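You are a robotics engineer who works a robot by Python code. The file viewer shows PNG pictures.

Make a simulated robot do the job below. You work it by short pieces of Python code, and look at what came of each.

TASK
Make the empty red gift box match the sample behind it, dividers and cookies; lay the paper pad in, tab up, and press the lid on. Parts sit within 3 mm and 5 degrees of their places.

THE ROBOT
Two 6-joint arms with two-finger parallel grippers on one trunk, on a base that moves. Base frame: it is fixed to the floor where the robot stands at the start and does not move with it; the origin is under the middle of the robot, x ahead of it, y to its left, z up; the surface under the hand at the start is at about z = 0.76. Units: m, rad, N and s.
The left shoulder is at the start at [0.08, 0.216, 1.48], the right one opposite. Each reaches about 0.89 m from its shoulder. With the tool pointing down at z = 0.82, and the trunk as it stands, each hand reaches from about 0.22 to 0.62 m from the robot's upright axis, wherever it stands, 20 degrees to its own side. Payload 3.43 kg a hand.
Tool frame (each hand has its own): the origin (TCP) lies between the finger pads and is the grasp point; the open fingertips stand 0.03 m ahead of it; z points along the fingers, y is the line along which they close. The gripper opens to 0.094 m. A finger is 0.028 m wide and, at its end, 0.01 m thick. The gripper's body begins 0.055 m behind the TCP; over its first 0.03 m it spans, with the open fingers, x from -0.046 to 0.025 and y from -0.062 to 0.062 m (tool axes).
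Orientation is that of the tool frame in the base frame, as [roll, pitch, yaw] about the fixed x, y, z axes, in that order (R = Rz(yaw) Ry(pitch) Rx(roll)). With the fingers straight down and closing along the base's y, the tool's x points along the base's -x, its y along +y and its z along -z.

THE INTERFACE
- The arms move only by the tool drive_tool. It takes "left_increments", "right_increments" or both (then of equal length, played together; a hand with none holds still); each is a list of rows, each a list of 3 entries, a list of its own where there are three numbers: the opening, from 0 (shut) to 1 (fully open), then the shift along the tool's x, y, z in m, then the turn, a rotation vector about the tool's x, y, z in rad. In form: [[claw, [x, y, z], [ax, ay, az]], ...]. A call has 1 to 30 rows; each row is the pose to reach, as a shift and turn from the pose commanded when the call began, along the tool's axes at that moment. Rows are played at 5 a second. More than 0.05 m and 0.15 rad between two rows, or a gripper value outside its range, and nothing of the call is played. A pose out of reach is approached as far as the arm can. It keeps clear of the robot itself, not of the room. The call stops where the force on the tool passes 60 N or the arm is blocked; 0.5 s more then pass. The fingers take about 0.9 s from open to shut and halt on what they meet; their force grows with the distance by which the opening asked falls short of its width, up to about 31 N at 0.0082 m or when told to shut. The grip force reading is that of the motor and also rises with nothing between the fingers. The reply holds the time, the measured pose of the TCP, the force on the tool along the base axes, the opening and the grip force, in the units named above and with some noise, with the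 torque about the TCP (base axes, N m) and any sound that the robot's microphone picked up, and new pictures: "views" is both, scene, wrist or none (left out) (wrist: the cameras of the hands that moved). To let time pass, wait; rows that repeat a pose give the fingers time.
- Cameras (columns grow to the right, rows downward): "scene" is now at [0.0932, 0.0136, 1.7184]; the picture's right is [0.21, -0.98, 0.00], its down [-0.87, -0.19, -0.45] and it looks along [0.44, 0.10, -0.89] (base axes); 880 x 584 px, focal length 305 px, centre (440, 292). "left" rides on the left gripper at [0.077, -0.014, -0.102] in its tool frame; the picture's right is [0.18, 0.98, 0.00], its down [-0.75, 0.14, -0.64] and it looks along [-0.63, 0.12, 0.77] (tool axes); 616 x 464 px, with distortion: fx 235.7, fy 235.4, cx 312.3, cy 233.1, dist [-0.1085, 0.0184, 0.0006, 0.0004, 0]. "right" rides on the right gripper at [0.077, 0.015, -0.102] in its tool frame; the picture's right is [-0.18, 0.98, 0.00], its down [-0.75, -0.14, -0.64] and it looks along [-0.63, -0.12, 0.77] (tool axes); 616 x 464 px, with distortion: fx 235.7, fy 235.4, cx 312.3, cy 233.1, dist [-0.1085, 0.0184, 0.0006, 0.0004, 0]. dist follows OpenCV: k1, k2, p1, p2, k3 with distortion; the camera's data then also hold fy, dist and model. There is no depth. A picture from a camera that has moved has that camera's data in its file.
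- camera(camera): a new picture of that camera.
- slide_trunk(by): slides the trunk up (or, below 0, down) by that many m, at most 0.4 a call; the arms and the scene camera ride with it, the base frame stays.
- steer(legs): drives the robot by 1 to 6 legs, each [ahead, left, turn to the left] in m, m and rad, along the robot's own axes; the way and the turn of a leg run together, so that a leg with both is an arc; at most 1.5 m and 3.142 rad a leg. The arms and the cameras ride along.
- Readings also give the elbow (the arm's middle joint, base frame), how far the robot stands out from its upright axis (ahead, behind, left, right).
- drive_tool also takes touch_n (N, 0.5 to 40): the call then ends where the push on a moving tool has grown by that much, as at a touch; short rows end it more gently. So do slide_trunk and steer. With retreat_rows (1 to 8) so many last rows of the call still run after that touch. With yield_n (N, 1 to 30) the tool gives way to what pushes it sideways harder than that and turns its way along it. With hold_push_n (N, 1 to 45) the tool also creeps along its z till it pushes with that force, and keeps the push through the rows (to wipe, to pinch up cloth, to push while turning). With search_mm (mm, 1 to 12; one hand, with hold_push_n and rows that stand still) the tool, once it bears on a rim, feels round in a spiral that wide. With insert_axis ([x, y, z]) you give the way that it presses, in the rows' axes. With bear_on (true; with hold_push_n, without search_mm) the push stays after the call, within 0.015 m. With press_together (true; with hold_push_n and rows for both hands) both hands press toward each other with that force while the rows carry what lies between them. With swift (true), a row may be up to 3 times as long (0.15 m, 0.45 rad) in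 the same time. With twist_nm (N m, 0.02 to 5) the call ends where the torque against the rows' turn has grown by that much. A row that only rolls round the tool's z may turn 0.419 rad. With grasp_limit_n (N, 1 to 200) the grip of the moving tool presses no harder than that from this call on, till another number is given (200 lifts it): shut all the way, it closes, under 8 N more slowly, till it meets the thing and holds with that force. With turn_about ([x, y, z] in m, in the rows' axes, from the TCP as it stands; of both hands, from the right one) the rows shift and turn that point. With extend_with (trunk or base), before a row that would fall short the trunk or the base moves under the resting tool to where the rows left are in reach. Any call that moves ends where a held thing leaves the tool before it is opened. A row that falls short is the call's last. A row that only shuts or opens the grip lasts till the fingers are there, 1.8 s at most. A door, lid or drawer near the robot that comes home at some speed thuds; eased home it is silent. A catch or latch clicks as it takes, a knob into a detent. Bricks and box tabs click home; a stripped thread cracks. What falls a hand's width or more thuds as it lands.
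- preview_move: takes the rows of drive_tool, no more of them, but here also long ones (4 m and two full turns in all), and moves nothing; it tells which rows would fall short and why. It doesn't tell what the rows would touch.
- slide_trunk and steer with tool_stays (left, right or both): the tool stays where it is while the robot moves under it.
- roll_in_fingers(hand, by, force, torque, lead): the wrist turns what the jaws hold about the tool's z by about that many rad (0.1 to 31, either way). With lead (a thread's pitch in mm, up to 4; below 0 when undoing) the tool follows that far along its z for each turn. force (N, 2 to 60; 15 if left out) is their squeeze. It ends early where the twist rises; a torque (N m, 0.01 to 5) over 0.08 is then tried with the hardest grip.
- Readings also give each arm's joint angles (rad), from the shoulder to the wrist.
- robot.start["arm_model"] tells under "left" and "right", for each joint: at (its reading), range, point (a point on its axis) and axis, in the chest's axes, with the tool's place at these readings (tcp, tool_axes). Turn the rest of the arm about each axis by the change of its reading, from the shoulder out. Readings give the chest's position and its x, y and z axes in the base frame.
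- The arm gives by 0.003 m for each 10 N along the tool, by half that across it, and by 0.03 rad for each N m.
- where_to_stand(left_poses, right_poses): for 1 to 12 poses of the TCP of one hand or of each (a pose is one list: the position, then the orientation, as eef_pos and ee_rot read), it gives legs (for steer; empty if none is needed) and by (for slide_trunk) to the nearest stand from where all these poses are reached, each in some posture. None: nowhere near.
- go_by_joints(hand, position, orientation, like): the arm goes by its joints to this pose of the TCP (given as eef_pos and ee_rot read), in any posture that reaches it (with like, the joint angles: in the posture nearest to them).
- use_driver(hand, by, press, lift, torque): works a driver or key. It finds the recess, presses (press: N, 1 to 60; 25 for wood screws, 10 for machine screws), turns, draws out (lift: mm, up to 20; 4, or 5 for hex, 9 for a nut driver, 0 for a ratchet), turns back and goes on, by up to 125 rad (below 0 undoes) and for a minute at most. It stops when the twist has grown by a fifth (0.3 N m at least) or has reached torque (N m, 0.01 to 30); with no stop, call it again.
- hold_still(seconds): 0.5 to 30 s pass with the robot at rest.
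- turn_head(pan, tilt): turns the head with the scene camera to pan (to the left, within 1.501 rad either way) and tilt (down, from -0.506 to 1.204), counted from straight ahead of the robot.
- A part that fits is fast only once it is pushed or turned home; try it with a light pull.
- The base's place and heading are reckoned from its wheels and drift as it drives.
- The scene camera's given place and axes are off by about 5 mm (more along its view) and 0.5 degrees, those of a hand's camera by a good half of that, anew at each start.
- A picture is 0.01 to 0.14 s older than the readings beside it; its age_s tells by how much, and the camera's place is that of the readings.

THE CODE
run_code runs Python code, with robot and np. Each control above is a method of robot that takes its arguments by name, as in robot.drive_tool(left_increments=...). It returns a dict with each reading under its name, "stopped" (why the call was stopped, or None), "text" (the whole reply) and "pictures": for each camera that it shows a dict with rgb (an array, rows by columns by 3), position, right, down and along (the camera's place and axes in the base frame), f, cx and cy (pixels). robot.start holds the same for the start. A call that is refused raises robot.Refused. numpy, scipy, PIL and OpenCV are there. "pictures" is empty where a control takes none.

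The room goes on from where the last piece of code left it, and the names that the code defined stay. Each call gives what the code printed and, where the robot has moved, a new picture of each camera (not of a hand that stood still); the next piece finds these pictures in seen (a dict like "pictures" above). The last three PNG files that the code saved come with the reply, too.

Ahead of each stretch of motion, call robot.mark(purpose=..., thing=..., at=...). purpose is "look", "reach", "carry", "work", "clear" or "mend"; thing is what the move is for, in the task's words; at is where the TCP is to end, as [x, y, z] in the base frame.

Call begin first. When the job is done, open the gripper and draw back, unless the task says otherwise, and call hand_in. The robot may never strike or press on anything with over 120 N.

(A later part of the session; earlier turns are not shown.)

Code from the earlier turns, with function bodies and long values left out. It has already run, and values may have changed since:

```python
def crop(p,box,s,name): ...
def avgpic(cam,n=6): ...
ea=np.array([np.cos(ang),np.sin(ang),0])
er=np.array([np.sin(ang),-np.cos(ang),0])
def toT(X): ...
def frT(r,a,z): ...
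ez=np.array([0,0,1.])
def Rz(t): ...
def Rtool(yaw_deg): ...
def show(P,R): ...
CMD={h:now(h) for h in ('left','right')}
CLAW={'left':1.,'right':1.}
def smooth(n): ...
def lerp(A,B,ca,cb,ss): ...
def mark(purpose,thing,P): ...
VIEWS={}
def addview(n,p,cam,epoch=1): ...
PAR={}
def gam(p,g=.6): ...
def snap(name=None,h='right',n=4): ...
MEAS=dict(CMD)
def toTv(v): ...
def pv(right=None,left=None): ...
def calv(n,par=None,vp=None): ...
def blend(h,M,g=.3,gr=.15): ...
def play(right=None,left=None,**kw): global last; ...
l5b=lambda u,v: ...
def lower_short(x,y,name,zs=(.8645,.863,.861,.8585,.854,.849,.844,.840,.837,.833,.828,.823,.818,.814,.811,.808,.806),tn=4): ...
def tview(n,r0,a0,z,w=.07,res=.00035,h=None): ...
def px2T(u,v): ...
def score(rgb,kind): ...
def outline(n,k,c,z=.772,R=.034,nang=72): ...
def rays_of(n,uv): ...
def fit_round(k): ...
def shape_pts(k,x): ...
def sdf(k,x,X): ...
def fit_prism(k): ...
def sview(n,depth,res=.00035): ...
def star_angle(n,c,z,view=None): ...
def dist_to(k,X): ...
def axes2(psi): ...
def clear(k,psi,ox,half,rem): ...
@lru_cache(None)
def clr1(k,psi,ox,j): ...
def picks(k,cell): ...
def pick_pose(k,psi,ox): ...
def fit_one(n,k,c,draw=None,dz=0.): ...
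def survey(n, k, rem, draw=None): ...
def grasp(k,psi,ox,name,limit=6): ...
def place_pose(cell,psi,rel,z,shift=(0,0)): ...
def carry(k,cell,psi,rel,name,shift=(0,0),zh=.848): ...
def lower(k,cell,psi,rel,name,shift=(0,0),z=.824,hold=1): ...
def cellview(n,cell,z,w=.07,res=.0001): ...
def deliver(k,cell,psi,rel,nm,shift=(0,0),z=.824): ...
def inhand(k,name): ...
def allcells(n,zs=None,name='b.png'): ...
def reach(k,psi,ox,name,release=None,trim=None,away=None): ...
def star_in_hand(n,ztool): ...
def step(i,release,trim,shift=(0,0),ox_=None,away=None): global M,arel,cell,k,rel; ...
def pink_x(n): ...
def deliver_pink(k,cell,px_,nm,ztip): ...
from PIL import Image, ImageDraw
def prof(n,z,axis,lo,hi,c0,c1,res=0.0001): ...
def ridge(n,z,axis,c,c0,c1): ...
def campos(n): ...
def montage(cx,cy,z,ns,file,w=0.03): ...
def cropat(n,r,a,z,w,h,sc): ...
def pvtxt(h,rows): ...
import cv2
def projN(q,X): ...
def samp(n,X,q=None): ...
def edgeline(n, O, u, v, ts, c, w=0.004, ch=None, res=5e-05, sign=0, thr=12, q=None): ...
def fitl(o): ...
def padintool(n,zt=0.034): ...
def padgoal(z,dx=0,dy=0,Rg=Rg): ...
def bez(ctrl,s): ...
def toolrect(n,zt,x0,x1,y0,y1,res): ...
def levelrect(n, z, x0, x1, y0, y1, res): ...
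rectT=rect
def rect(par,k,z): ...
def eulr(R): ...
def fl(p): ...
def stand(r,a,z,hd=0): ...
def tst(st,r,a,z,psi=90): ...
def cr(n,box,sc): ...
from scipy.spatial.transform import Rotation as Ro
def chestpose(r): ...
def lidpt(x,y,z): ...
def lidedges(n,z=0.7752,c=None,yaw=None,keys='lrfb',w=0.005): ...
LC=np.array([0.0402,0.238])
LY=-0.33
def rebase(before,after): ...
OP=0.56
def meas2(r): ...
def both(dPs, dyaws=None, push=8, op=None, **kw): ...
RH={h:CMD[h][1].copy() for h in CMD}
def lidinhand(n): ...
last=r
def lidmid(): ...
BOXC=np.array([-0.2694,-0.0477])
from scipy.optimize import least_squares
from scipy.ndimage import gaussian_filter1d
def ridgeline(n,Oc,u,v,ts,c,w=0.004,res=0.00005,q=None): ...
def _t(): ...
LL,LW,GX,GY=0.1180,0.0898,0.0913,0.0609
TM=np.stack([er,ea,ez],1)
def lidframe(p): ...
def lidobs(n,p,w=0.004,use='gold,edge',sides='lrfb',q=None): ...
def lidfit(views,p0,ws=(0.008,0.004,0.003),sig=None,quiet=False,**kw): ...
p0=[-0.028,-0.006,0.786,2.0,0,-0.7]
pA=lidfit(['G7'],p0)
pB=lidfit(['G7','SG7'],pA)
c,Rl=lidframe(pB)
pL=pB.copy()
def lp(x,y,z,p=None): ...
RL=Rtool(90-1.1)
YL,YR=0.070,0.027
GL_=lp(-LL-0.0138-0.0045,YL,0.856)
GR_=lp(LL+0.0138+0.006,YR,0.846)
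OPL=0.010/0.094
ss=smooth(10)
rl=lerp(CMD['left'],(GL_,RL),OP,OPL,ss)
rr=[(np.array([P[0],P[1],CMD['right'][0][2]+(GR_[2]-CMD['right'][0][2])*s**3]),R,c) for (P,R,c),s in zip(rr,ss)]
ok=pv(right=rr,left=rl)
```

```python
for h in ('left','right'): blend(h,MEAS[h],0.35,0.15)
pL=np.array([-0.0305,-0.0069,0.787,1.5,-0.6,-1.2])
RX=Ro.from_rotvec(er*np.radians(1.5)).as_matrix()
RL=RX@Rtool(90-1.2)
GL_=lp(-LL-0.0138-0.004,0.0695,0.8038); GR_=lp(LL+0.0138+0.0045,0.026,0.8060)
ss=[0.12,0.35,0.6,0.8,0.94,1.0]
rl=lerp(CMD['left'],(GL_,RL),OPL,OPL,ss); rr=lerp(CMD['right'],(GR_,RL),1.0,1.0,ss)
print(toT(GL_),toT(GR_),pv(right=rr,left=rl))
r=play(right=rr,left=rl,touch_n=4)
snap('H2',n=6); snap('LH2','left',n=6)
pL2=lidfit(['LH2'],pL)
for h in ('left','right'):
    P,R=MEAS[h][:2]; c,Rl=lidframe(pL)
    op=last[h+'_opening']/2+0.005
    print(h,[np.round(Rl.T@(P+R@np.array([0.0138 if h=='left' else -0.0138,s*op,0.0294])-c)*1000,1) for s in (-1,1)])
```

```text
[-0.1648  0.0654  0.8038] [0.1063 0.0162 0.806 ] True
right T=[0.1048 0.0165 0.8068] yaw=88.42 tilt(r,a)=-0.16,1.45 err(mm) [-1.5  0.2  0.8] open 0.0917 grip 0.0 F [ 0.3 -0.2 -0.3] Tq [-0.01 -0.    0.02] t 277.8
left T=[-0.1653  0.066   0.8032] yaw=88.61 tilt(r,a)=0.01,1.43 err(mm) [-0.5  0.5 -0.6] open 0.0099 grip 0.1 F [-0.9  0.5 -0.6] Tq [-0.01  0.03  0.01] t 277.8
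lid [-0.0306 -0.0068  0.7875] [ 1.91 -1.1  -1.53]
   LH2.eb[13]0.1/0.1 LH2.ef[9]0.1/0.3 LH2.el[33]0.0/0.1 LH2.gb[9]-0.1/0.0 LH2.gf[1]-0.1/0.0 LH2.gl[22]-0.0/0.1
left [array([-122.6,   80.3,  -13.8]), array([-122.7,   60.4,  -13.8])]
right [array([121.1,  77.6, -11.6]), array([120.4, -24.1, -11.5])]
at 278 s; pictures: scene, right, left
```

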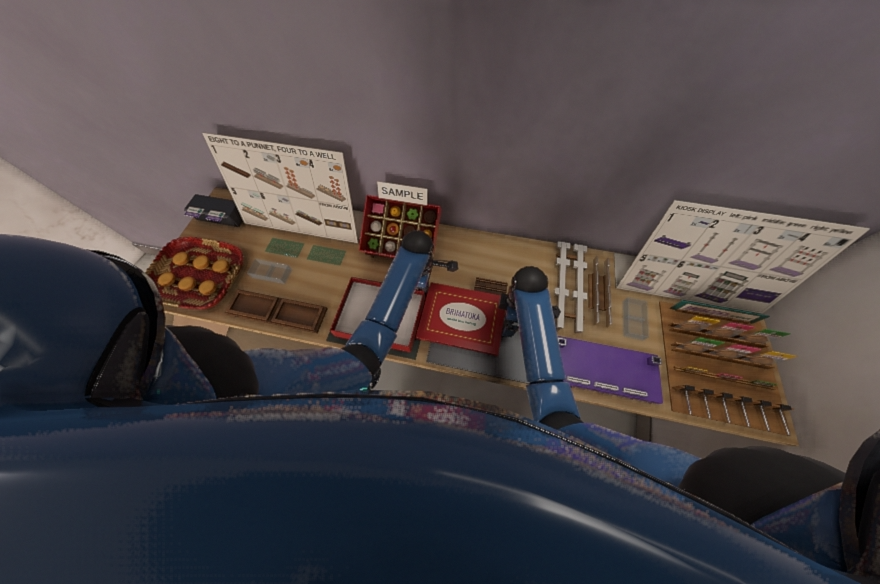

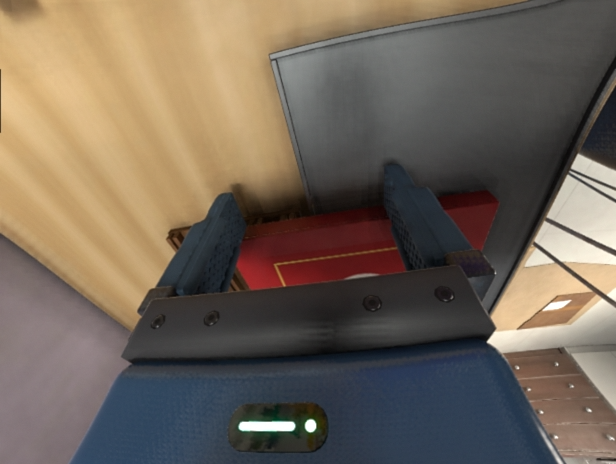

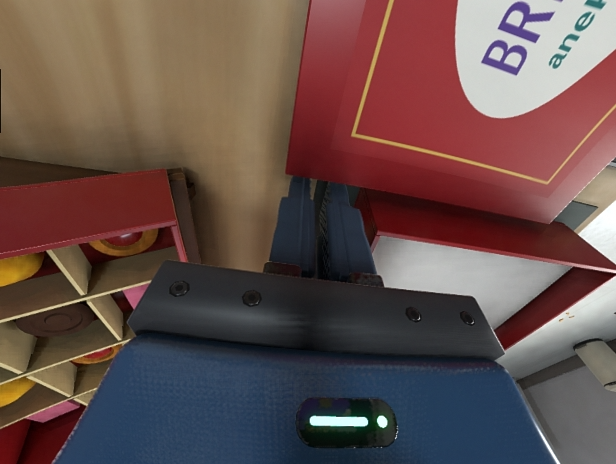

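```python
RH={h:CMD[h][1].copy() for h in CMD}
OPS={'left':OPL,'right':1.0}
MID=[-0.1318,0.026,0.025]
def both(dPs,rots=None,push=18,**kw):
    # dPs: shifts of the lid's middle, rots: rotation vectors (base frame, rad), both from the call's start
    rots=rots if rots is not None else [np.zeros(3)]*len(dPs); inc={}
    for h in ('left','right'):
        R=RH[h]
        inc[h+'_increments']=[[float(OPS[h]),[float(x) for x in R.T@np.asarray(d)],[float(x) for x in R.T@np.asarray(w)]] for d,w in zip(dPs,rots)]
    if kw.pop('preview',False): return robot.preview_move(**inc)['text']
    if push: kw.update(hold_push_n=push,press_together=True)
    r=robot.drive_tool(**inc,turn_about=MID,**kw); globals()['last']=r
    if r['stopped'] is None:
        for h in RH: RH[h]=Ro.from_rotvec(rots[-1]).as_matrix()@RH[h]
    meas2(r); return r
Z3=np.zeros(3)
r=both([Z3]*7,push=12)
snap('H3',n=6); snap('LH3','left',n=6)
pL3=lidfit(['LH3'],pL2)
def inhand(n,p):
    v=VIEWS[n]; c,Rl=lidframe(p); Rf=v['R']@np.diag([1,-1,-1.])
    return np.round(Rf.T@(c-v['P'])*1000,1),np.round(np.degrees(Ro.from_matrix(Rf.T@Rl).as_rotvec()),2)
print(inhand('LH2',pL2),inhand('LH3',pL3))
```

```text
left T=[-0.161   0.0645  0.8042] yaw=88.68 tilt(r,a)=-0.61,1.54 F [-12.6   2.5   0.5] Fm [-9.3  1.4  0.5] Tq [ 0.01  0.19 -0.04] open 0.0094
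right T=[0.1026 0.0169 0.806 ] yaw=88.12 tilt(r,a)=0.56,1.40 F [12.6 -2.5  1.5] Fm [ 9.5 -1.6  1.1] Tq [ 0.07 -0.26 -0.09] open 0.0912
span 0.2636 t 279.4 stopped None
lid [-0.0308 -0.0083  0.788 ] [ 1.88 -1.09 -2.08]
   LH3.eb[14]0.0/0.1 LH3.ef[9]0.1/0.2 LH3.el[32]0.0/0.1 LH3.gb[10]-0.1/0.1 LH3.gf[1]-0.1/0.0 LH3.gl[23]-0.0/0.1
(array([136.5, -69.9, -13.9]), array([ 0.47, -1.13, -0.11])) (array([131.9, -70.2, -12.8]), array([ 0.35, -1.75, -0.71]))
at 279 s; pictures: scene, left
```

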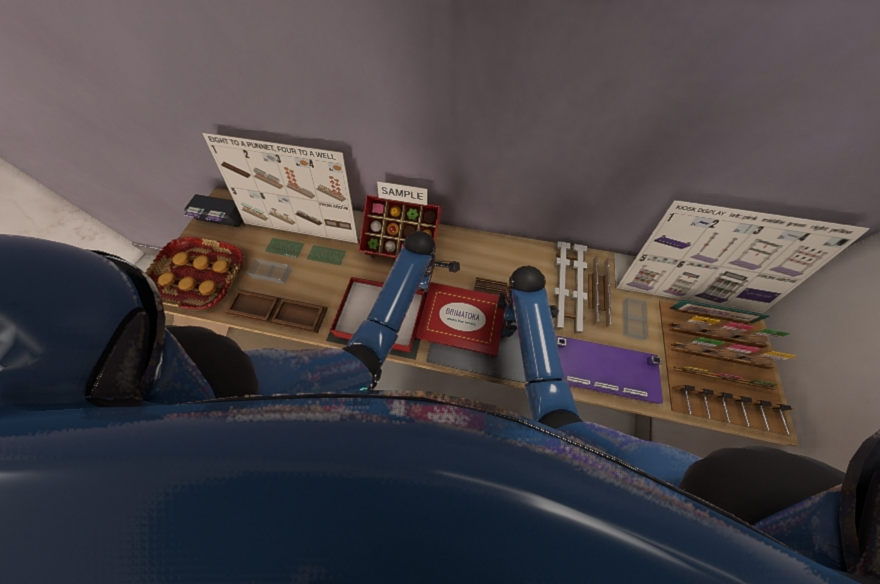

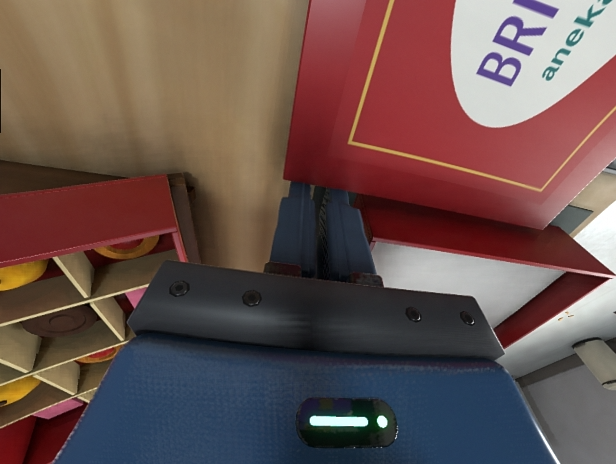

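```python
ss=np.array([0.0,0.06,0.2,0.38,0.57,0.75,0.9,0.98,1.0,1.0])
w=er*np.radians(-1.6)+ez*np.radians(1.25)+ea*np.radians(0.55)
dPs=[ez*0.02*s+er*0.003*min(1,2*s) for s in ss]; rots=[w*s**1.5 for s in ss]
r=both(dPs,rots,push=18)
snap('H4',n=6); snap('LH4','left',n=6)
pL4=lidfit(['LH4'],pL3+np.array([0.003,0,0.02,-1.6,0.55,1.25]))
print(inhand('LH3',pL3),inhand('LH4',pL4))
```

```text
left T=[-0.1594  0.062   0.8233] yaw=90.14 tilt(r,a)=-1.29,0.28 F [-16.6   2.5  -1.1] Fm None Tq [ 0.07  0.29 -0.05] open 0.0094
right T=[0.1046 0.019  0.8241] yaw=89.45 tilt(r,a)=0.57,-0.10 F [16.  -2.  -0.2] Fm None Tq [-0.04 -0.35 -0.05] open 0.0912
span 0.264 t 281.6 stopped None
lid [-0.028  -0.0082  0.808 ] [ 0.39 -0.78 -0.84]
   LH4.eb[14]0.1/0.1 LH4.ef[10]0.0/0.2 LH4.el[33]0.0/0.0 LH4.gb[10]-0.1/0.1 LH4.gf[2]-0.1/0.0 LH4.gl[23]-0.0/0.1
(array([131.9, -70.2, -12.8]), array([ 0.35, -1.75, -0.71])) (array([131.6, -70.7, -12. ]), array([ 0.12, -2.07, -0.97]))
at 282 s; pictures: scene, right, left
```

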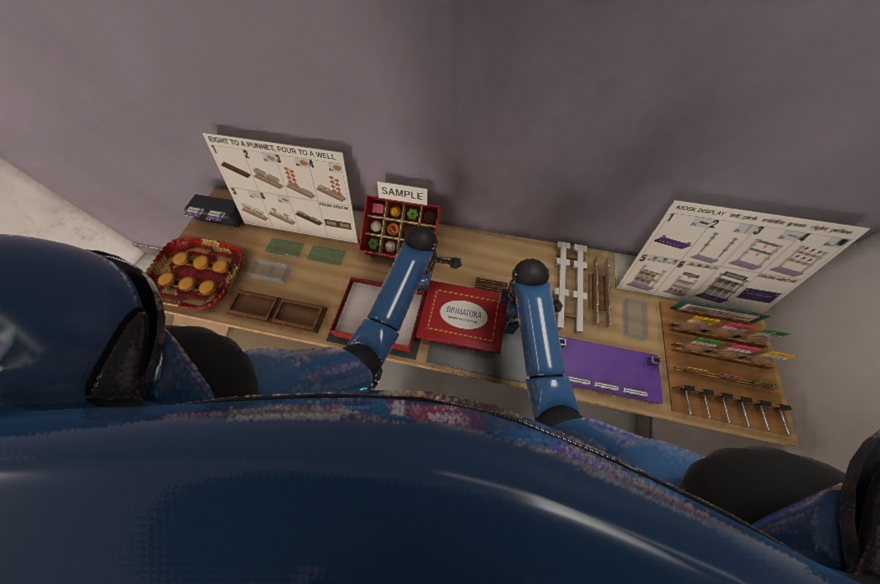

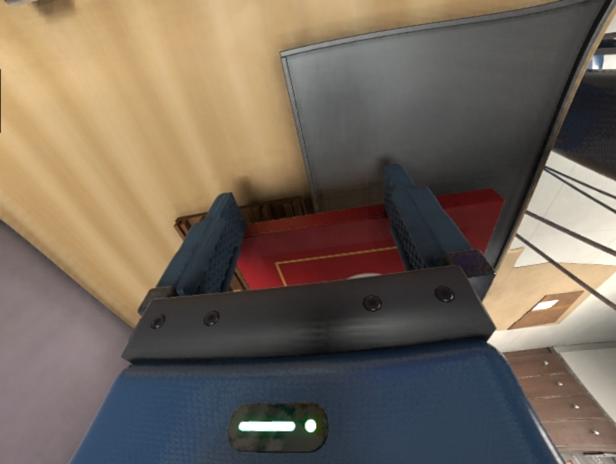

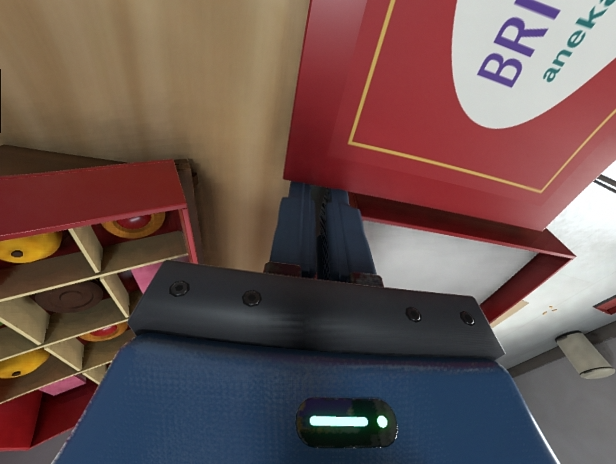

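```python
mark('carry','lid',frT(-0.2694+0.1325,-0.0477+0.027,0.84))
r=robot.slide_trunk(by=0.036); last=r
meas2(r)
snap('LH5','left',n=4)
pL5=lidfit(['LH5'],pL4+np.array([0,0,0.036,0,0,0])); print(inhand('LH5',pL5))
F=toTv(np.array(r['right_wrist_force']))[0]
if F>12 and pL5[2]>0.840:
    r=robot.steer(legs=[[float(BOXC[1]-pL5[1]+0.0004),float(pL5[0]-BOXC[0]),0.0]]); last=r
    meas2(r); print(r['robot x, y, heading'],r['chest position'],r['chest axes'])
    snap('H6',n=8); snap('LH6','left',n=8); Sn=avgpic('scene',10); addview('SH6',Sn,'scene')
    pL6=lidfit(['LH6'],np.r_[BOXC,pL5[2:]]); print(inhand('LH6',pL6))
```

```text
left T=[-0.1597  0.0624  0.8575] yaw=90.16 tilt(r,a)=-1.33,0.20 F [-20.3   2.   -0.8] Fm None Tq [-0.02  0.37 -0.11] open 0.0094
right T=[0.1045 0.0204 0.8597] yaw=89.42 tilt(r,a)=0.61,-0.09 F [18.7 -2.9 -1.6] Fm None Tq [-0.01 -0.43 -0.02] open 0.0912
span 0.2643 t 282.7 stopped None
lid [-0.0284 -0.0079  0.8424] [ 0.29 -0.89 -0.82]
   LH5.eb[14]0.1/0.1 LH5.ef[10]0.0/0.3 LH5.el[34]0.1/0.0 LH5.gb[10]-0.1/0.1 LH5.gf[2]-0.1/0.0 LH5.gl[23]-0.0/0.1
(array([131.5, -70.7, -11.8]), array([ 0.1 , -2.23, -0.98]))
left T=[-0.399   0.023   0.8594] yaw=90.30 tilt(r,a)=-1.29,0.29 F [-18.    2.9  -1.1] Fm None Tq [ 0.08  0.37 -0.04] open 0.0094
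right T=[-0.1358 -0.0191  0.8604] yaw=89.59 tilt(r,a)=0.62,-0.08 F [18.1 -2.4  0. ] Fm None Tq [-0.01 -0.37 -0.03] open 0.0912
span 0.2632 t 291.6 stopped None
[0.2502, 0.4081, -0.375] [0.2491, 0.4088, 1.4103] [[0.9305, -0.3662, -0.0001], [0.3662, 0.9305, -0.0009], [0.0005, 0.0007, 1.0]]
lid [-0.2669 -0.0472  0.8441] [ 0.39 -0.8  -0.61]
   LH6.eb[14]0.1/0.1 LH6.ef[10]0.0/0.2 LH6.el[35]0.0/0.1 LH6.gb[10]-0.1/0.1 LH6.gf[1]-0.0/0.0 LH6.gl[23]-0.1/0.0
(array([131.6, -70.5, -11.9]), array([ 0.12, -2.15, -0.88]))
at 292 s; pictures: scene, right, left
```

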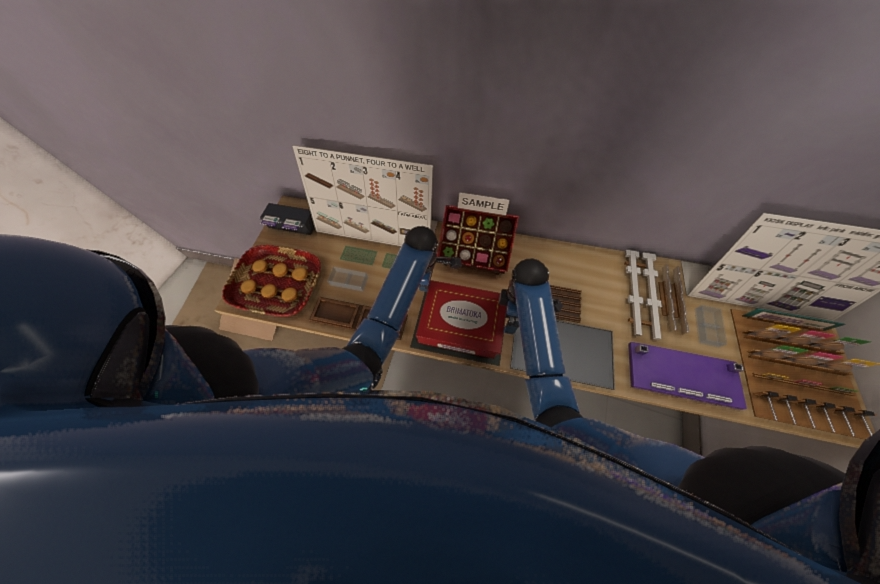

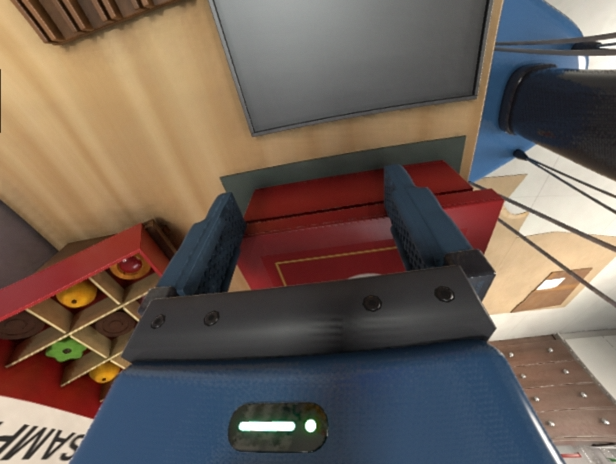

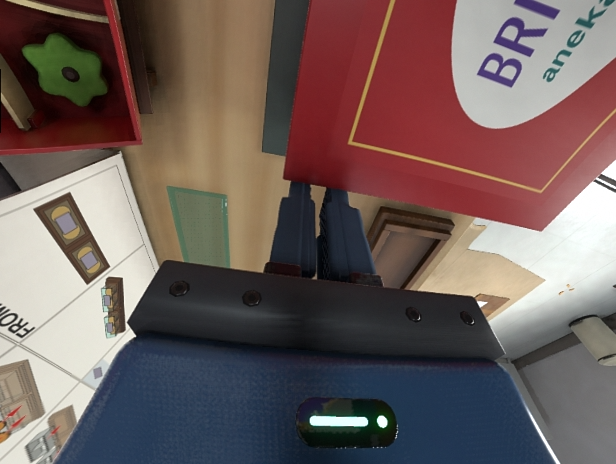

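```python
Image.fromarray(gam(VIEWS['H6'],.7)['rgb'].astype(np.uint8)).crop((205,125,525,285)).resize((1600,800),Image.BICUBIC).save('a.png')
print(toT(np.array(calv('H6')['position'])),toT(np.array(calv('LH6')['position'])))
def planeimg(n,Oc,u,v,u0,u1,v0,v1,res,g=0.7):
    us=np.arange(u0,u1,res); vs=np.arange(v1,v0,-res); U,V=np.meshgrid(us,vs)
    im=samp(n,Oc+U[...,None]*u+V[...,None]*v)[0].clip(0,255)
    return (255*(im/255)**g).astype(np.uint8)
# view of the right walls: vertical plane r = -0.152
Image.fromarray(planeimg('H6',frT(-0.152,0,0),ea,ez,-0.17,0.07,0.745,0.86,0.00015)).save('b.png')
crop(gam(Sn,.7),(400,270,520,375),9,'c.png')
```

```text
[-0.0604 -0.0356  0.9586] [-0.321   0.0387  0.956 ]
at 292 s; pictures: a.png, b.png, c.png
```

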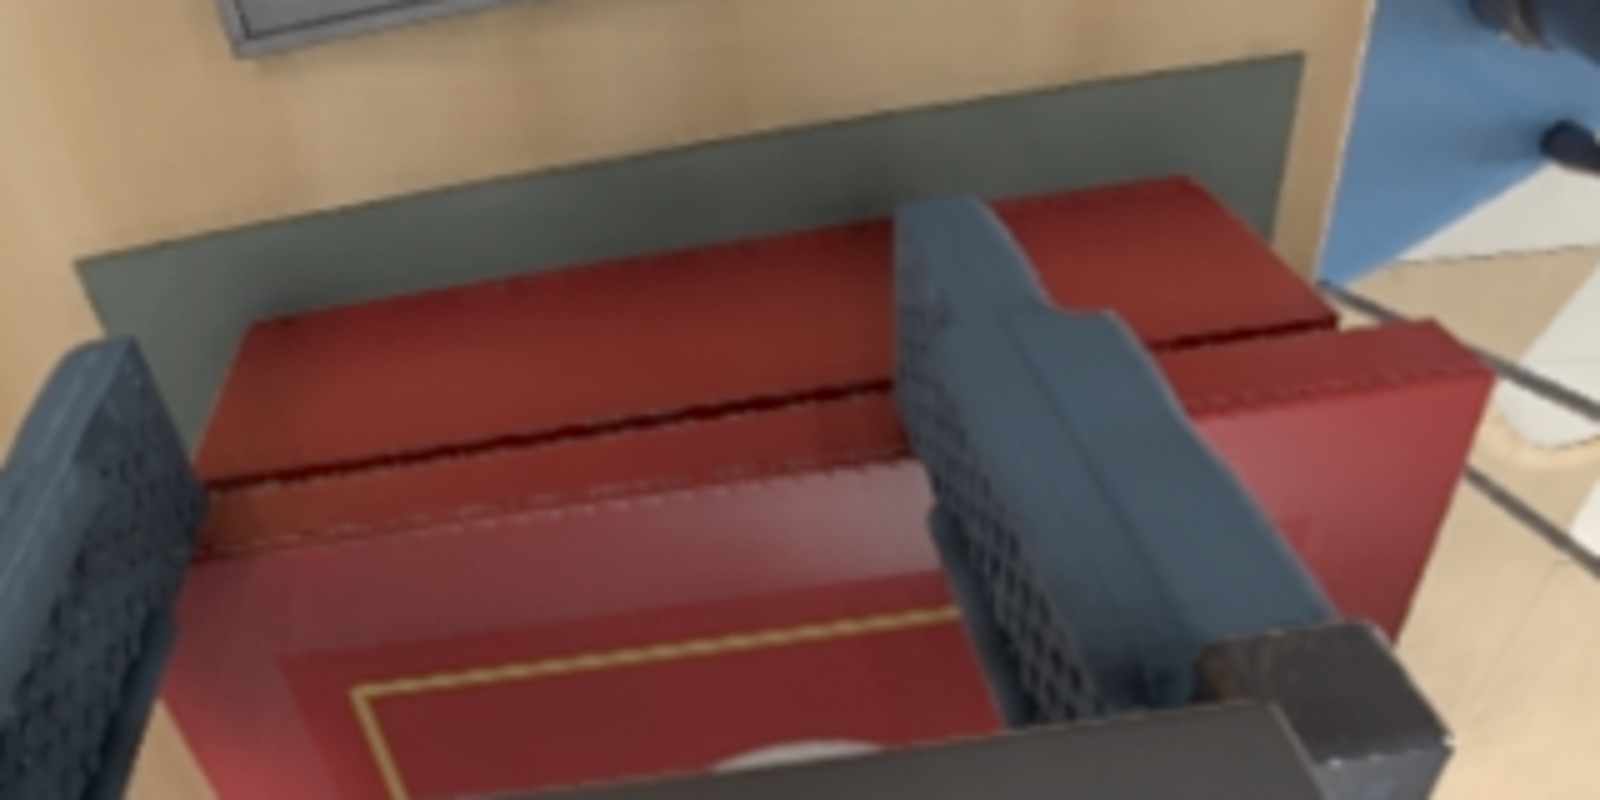

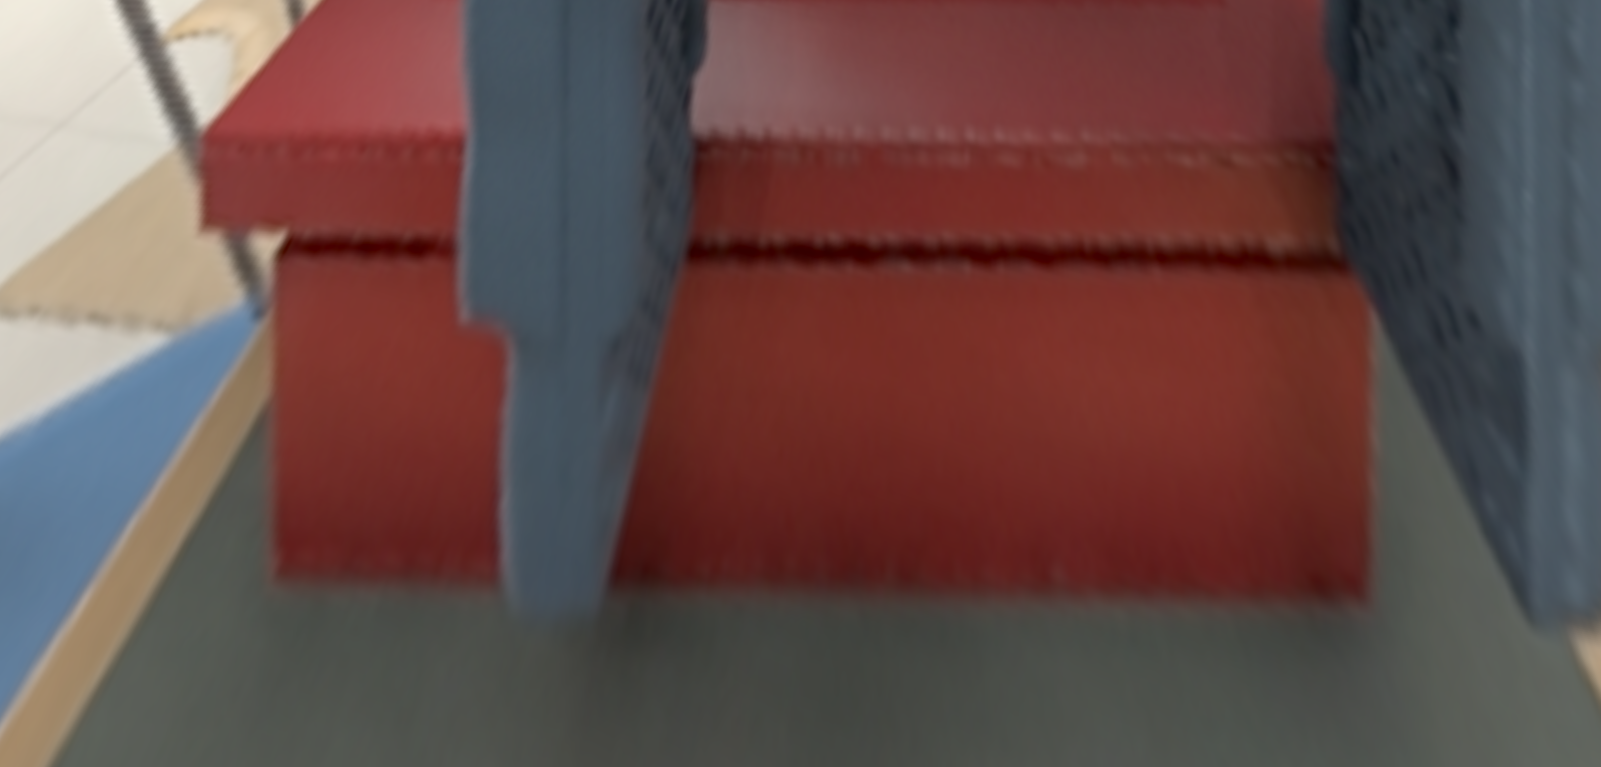

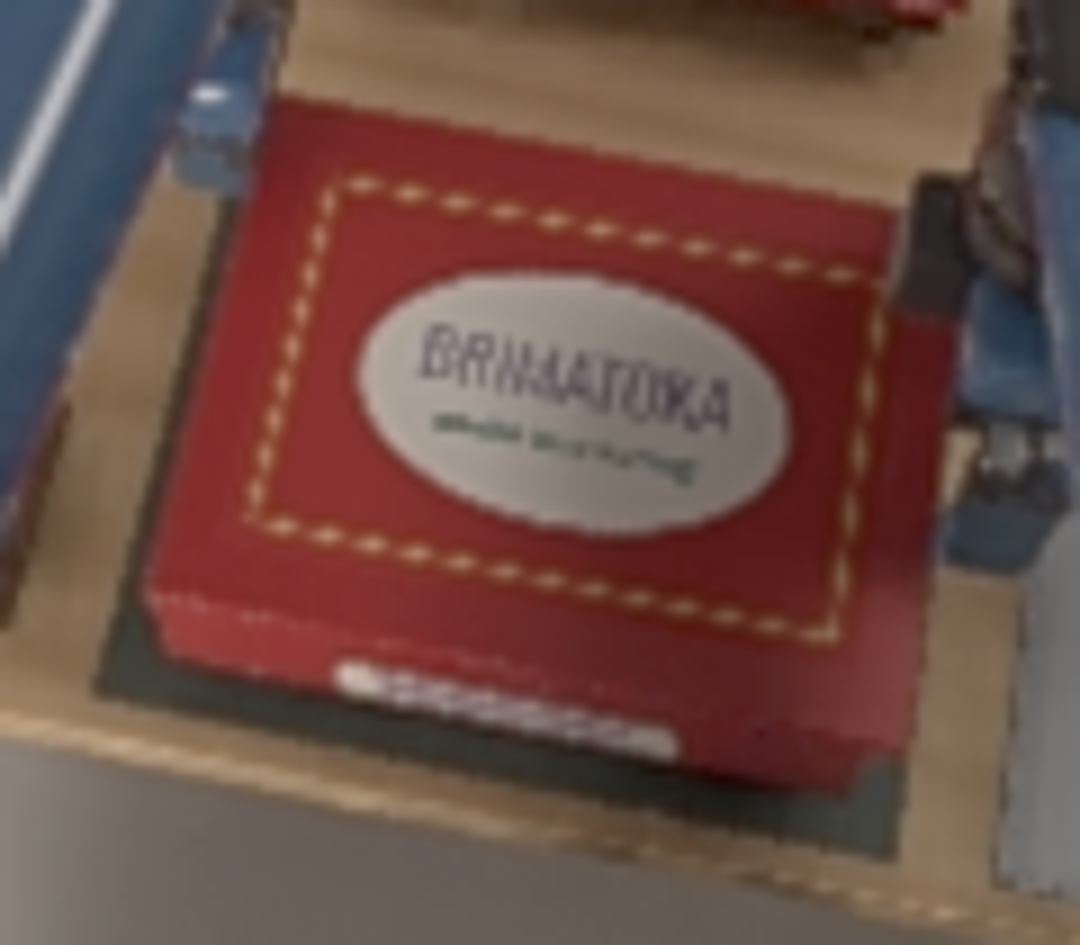

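```python
from scipy.ndimage import map_coordinates
def segpts(n,A,B,ch,pol,w=3.0,step=2.0,q=None,thr=4,ridge=False,mask=None):
    q=q or calv(n); im=np.asarray(VIEWS[n]['rgb']).astype(float)@np.array(ch,float)
    e=projN(q,np.array([A,B])); N=max(3,int(np.linalg.norm(e[1]-e[0])/step)); out=[]
    s=np.arange(-w-1.5,w+1.5,0.1)
    for t in np.linspace(0,1,N):
        X=A+(B-A)*t; uv=projN(q,np.array([X,X+(B-A)*1e-3])); d=uv[1]-uv[0]; d/=np.linalg.norm(d); nr=np.array([-d[1],d[0]])
        u=uv[0]
        if not(6<u[0]<im.shape[1]-7 and 6<u[1]<im.shape[0]-7): continue
        if mask is not None and mask[int(round(u[1])),int(round(u[0]))]: continue
        P=u[None,None,:]+d[None,None,:]*np.linspace(-1.5,1.5,5)[:,None,None]+nr[None,None,:]*s[None,:,None]
        pr=map_coordinates(im,[P[...,1],P[...,0]],order=1).mean(0)
        if ridge:
            g=gaussian_filter1d(pr,3); dd=(g-np.linspace(g[0],g[-1],len(g)))*pol
        else:
            g=gaussian_filter1d(pr,3,order=1)*10; dd=np.abs(g) if pol==0 else g*pol
        i=15+dd[15:-15].argmax()
        if dd[i]<thr or i in (15,len(s)-16): continue
        m=dd>0.5*dd[i]; lo=hi=i
        while lo>0 and m[lo-1]: lo-=1
        while hi<len(s)-1 and m[hi+1]: hi+=1
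        wg=dd[lo:hi+1]-0.5*dd[i]; out.append((t,*(u+nr*(s[lo:hi+1]*wg).sum()/wg.sum())))
    return np.array(out).reshape(-1,3)
def segres(q,A,B,o):
    X=A+(B-A)*o[:,:1]; u=projN(q,X); d=projN(q,X+(B-A)*1e-3)-u; d/=np.linalg.norm(d,axis=1)[:,None]
    e=o[:,1:]-u; return -e[:,0]*d[:,1]+e[:,1]*d[:,0]
def fingermask(n,dil=4):
    im=np.asarray(VIEWS[n]['rgb']).astype(float); 
    m=((im[...,2]>im[...,0]*1.15)&(im[...,2]>im[...,1]*1.02)).astype(np.uint8)
    m=cv2.morphologyEx(m,cv2.MORPH_OPEN,np.ones((3,3),np.uint8))
    poly=[[(128,360),(150,296),(462,262),(500,335),(616,464),(0,464)],[(110,300),(165,258),(478,293),(508,358),(616,464),(0,464)]][VIEWS[n]['cam']=='left']
    if VIEWS[n]['cam']!='scene': cv2.fillPoly(m,[np.array(poly,np.int32)],1)
    return cv2.dilate(m,np.ones((2*dil+1,2*dil+1),np.uint8))>0
RG=(1,-1,0); LUM=(0.3,0.59,0.11); GR=(0,1,0)
def pose6(p): return lidframe(p)
def runfit(views,segs,p0,sig,ws=(5,3,2),draw=None,quiet=False):
    keys=list(sig); par=dict(p0); masks={n:fingermask(n) for n in views}; Q={n:calv(n) for n in views}
    for w in ws:
        OB=[]
        for n in views:
            for k,(f,ch,pol,kw) in segs(n).items():
                A,B=f(par); kw=dict(kw); wt=kw.pop('wt',1.0); ww=min(w,kw.pop('wmax',9))
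                o=segpts(n,A,B,ch,pol,w=ww,q=Q[n],mask=masks[n],**kw)
                if len(o)>=3: OB.append((n,k,f,o,wt))
        def res(x):
            pp=dict(par); pp.update({k:p0[k]+sig[k]*xi for k,xi in zip(keys,x)})
            return np.r_[np.concatenate([segres(Q[n],*f(pp),o)*wt/0.15/max(1,np.sqrt(len(o)/6)) for n,k,f,o,wt in OB]),x]
        so=least_squares(res,[(par[k]-p0[k])/sig[k] for k in keys],loss='soft_l1',f_scale=1.0 )
        par.update({k:p0[k]+sig[k]*xi for k,xi in zip(keys,so.x)})
    J=so.jac; C=np.linalg.pinv(J.T@J)
    if not quiet:
        print(' '.join('%s.%s[%d]%.2f/%.2f'%(n,k,len(o),np.median(e),1.5*np.median(np.abs(e-np.median(e)))) for n,k,f,o,wt in OB for e in [segres(Q[n],*f(par),o)]))
        print(' '.join('%s=%.4f(%.4f)'%(k,par[k],sig[k]*np.sqrt(C[i,i])) for i,k in enumerate(keys)))
    if draw:
        n,box,sc,fn=draw
        im=Image.fromarray(gam(VIEWS[n],.7)['rgb'].astype(np.uint8)).crop(box); im=im.resize((im.size[0]*sc,im.size[1]*sc),Image.BICUBIC); d=ImageDraw.Draw(im)
        for m,k,f,o,wt in OB:
            if m!=n: continue
            for t,u,v in o: x,y=(u+.5-box[0])*sc,(v+.5-box[1])*sc; d.ellipse([x-1.5,y-1.5,x+1.5,y+1.5],fill=(255,255,0))
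            A,B=f(par); pts=projN(Q[n],A+(B-A)*np.linspace(0,1,20)[:,None]); d.line([((u+.5-box[0])*sc,(v+.5-box[1])*sc) for u,v in pts],fill=(0,255,255))
        im.save(fn)
    return par
def Bp(p,x,y,z):   # point in the box frame; z from the rim
    c,R=lidframe([p['br'],p['ba'],p['bz'],p['bx'],p['by'],p['bt']]); return c+R@np.array([x,y,z])
def Mp(p,x,y):
    t=np.radians(p['mt']); return Bp(p,p['mx']+np.cos(t)*x-np.sin(t)*y,p['my']+np.sin(t)*x+np.cos(t)*y,-p['mh'])
def Lp(p,x,y,z):
    c,R=lidframe([p['lr'],p['la'],p['lz'],p['lx'],p['ly'],p['lt']]); return c+R@np.array([x,y,z])
t=-0.0102; dm=np.array([PAR['mr']+0.2686,PAR['ma']+0.0483])
G0=dict(br=-0.2694,ba=-0.0477,bz=0.8134,bx=0,by=0,bt=-0.6,L=0.1149,W=0.0867,H=0.0505,mx=np.cos(t)*dm[0]+np.sin(t)*dm[1],my=-np.sin(t)*dm[0]+np.cos(t)*dm[1],mt=np.degrees(PAR['mt']-t),mL=PAR['mL'],mW=PAR['mW'],mh=0.8134-0.7612,
        lr=-0.267,la=-0.047,lz=0.844,lx=0,ly=0,lt=-0.6,lL=LL,lW=LW,lH=0.0152,gx=GX,gy=GY)
print(G0)
def segsB(n):
    S={}
    S['bot']=(lambda p:(Bp(p,p['L'],-p['W']+.004,-p['H']),Bp(p,p['L'],(p['W']-.004) if n!='G7' else -0.055,-p['H'])),RG,0,{})
    S['vf']=(lambda p:(Bp(p,p['L'],-p['W'],-p['H']+.004),Bp(p,p['L'],-p['W'],-0.017 if n[0]=='H' else -0.004)),RG,0,{})
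    S['vb']=(lambda p:(Bp(p,p['L'],p['W'],(-p['H']+.004) if n!='G7' else -0.02),Bp(p,p['L'],p['W'],-0.012 if n[0]=='H' else -0.003)),RG,0,{})
    S['mr']=(lambda p:(Mp(p,p['mL'],-p['mW']+.004),Mp(p,p['mL'],(p['mW']-.004) if n!='G7' else -0.06)),LUM,0,{})
    S['mf']=(lambda p:(Mp(p,p['mL']-.003,-p['mW']),Mp(p,p['mL']-.028,-p['mW'])),LUM,0,{})
    if n!='G7': S['mb']=(lambda p:(Mp(p,p['mL']-.003,p['mW']),Mp(p,p['mL']-.02,p['mW'])),LUM,0,{})
    if n[0]!='H':
        S['rf']=(lambda p:(Bp(p,p['L']-.004,-p['W'],0),Bp(p,-0.03,-p['W'],0)),RG,0,{})
        S['rb']=(lambda p:(Bp(p,p['L']-.004,p['W'],0),Bp(p,-0.03,p['W'],0)),RG,0,{})
    return S
sigB=dict(br=.01,ba=.01,bt=1,bz=.001,bx=.2,by=.2)
for n,b0 in (('F8',(-0.2688,-0.0483)),('F1',(-0.2688,-0.0483)),('G7',(-0.2694,-0.0477))):
    p0=dict(G0,br=b0[0],ba=b0[1]); print(n)
    runfit([n],segsB,p0,dict(sigB,mx=.002,my=.002,mt=.3,H=.002,mh=.001,W=.0005,mW=.0005),ws=(3,2),draw=(n,(170,20,490,300),4,{'F8':'a.png','F1':'c.png','G7':'b.png'}[n]))
```

```text
{'br': -0.2694, 'ba': -0.0477, 'bz': 0.8134, 'bx': 0, 'by': 0, 'bt': -0.6, 'L': 0.1149, 'W': 0.0867, 'H': 0.0505, 'mx': np.float64(-0.002274677886896081), 'my': np.float64(0.0045769915545956375), 'mt': np.float64(0.29753904005020065), 'mL': 0.13516744868298536, 'mW': 0.1100239692486426, 'mh': 0.052200000000000024, 'lr': -0.267, 'la': -0.047, 'lz': 0.844, 'lx': 0, 'ly': 0, 'lt': -0.6, 'lL': 0.118, 'lW': 0.0898, 'lH': 0.0152, 'gx': 0.0913, 'gy': 0.0609}
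F8
F8.bot[95]0.00/0.07 F8.vf[12]0.03/0.40 F8.vb[10]0.03/0.16 F8.mr[126]-0.01/0.07 F8.mf[14]-0.01/0.04 F8.mb[10]0.02/0.02 F8.rf[21]0.01/0.03 F8.rb[71]0.02/0.07
br=-0.2693(0.0001) ba=-0.0483(0.0001) bt=-0.6301(0.0387) bz=0.8131(0.0007) bx=0.0334(0.1837) by=-0.2570(0.1338) mx=-0.0017(0.0001) my=0.0045(0.0002) mt=0.3600(0.0553) H=0.0523(0.0006) mh=0.0525(0.0008) W=0.0866(0.0003) mW=0.1099(0.0004)
F1
F1.bot[108]0.01/0.05 F1.vf[13]-0.13/0.32 F1.vb[7]-0.05/0.10 F1.mr[145]-0.00/0.08 F1.mf[16]-0.01/0.05 F1.mb[11]0.02/0.04 F1.rf[62]-0.03/0.13 F1.rb[48]0.01/0.10
br=-0.2692(0.0001) ba=-0.0484(0.0002) bt=-0.5478(0.0277) bz=0.8129(0.0007) bx=0.0074(0.1834) by=-0.2964(0.1027) mx=-0.0019(0.0001) my=0.0046(0.0003) mt=0.3235(0.0450) H=0.0512(0.0008) mh=0.0524(0.0008) W=0.0866(0.0004) mW=0.1099(0.0004)
G7
G7.bot[17]0.00/0.07 G7.vf[15]-0.01/0.13 G7.vb[7]0.20/0.13 G7.mr[31]-0.02/0.08 G7.mf[17]0.02/0.04 G7.rf[55]-0.01/0.17 G7.rb[24]-0.01/0.09
br=-0.2694(0.0002) ba=-0.0479(0.0002) bt=-0.5848(0.0744) bz=0.8135(0.0006) bx=-0.6251(0.2503) by=0.0926(0.1155) mx=-0.0012(0.0003) my=0.0053(0.0008) mt=0.2994(0.1494) H=0.0529(0.0004) mh=0.0523(0.0010) W=0.0867(0.0004) mW=0.1100(0.0005)
at 292 s; pictures: a.png, c.png, b.png
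```

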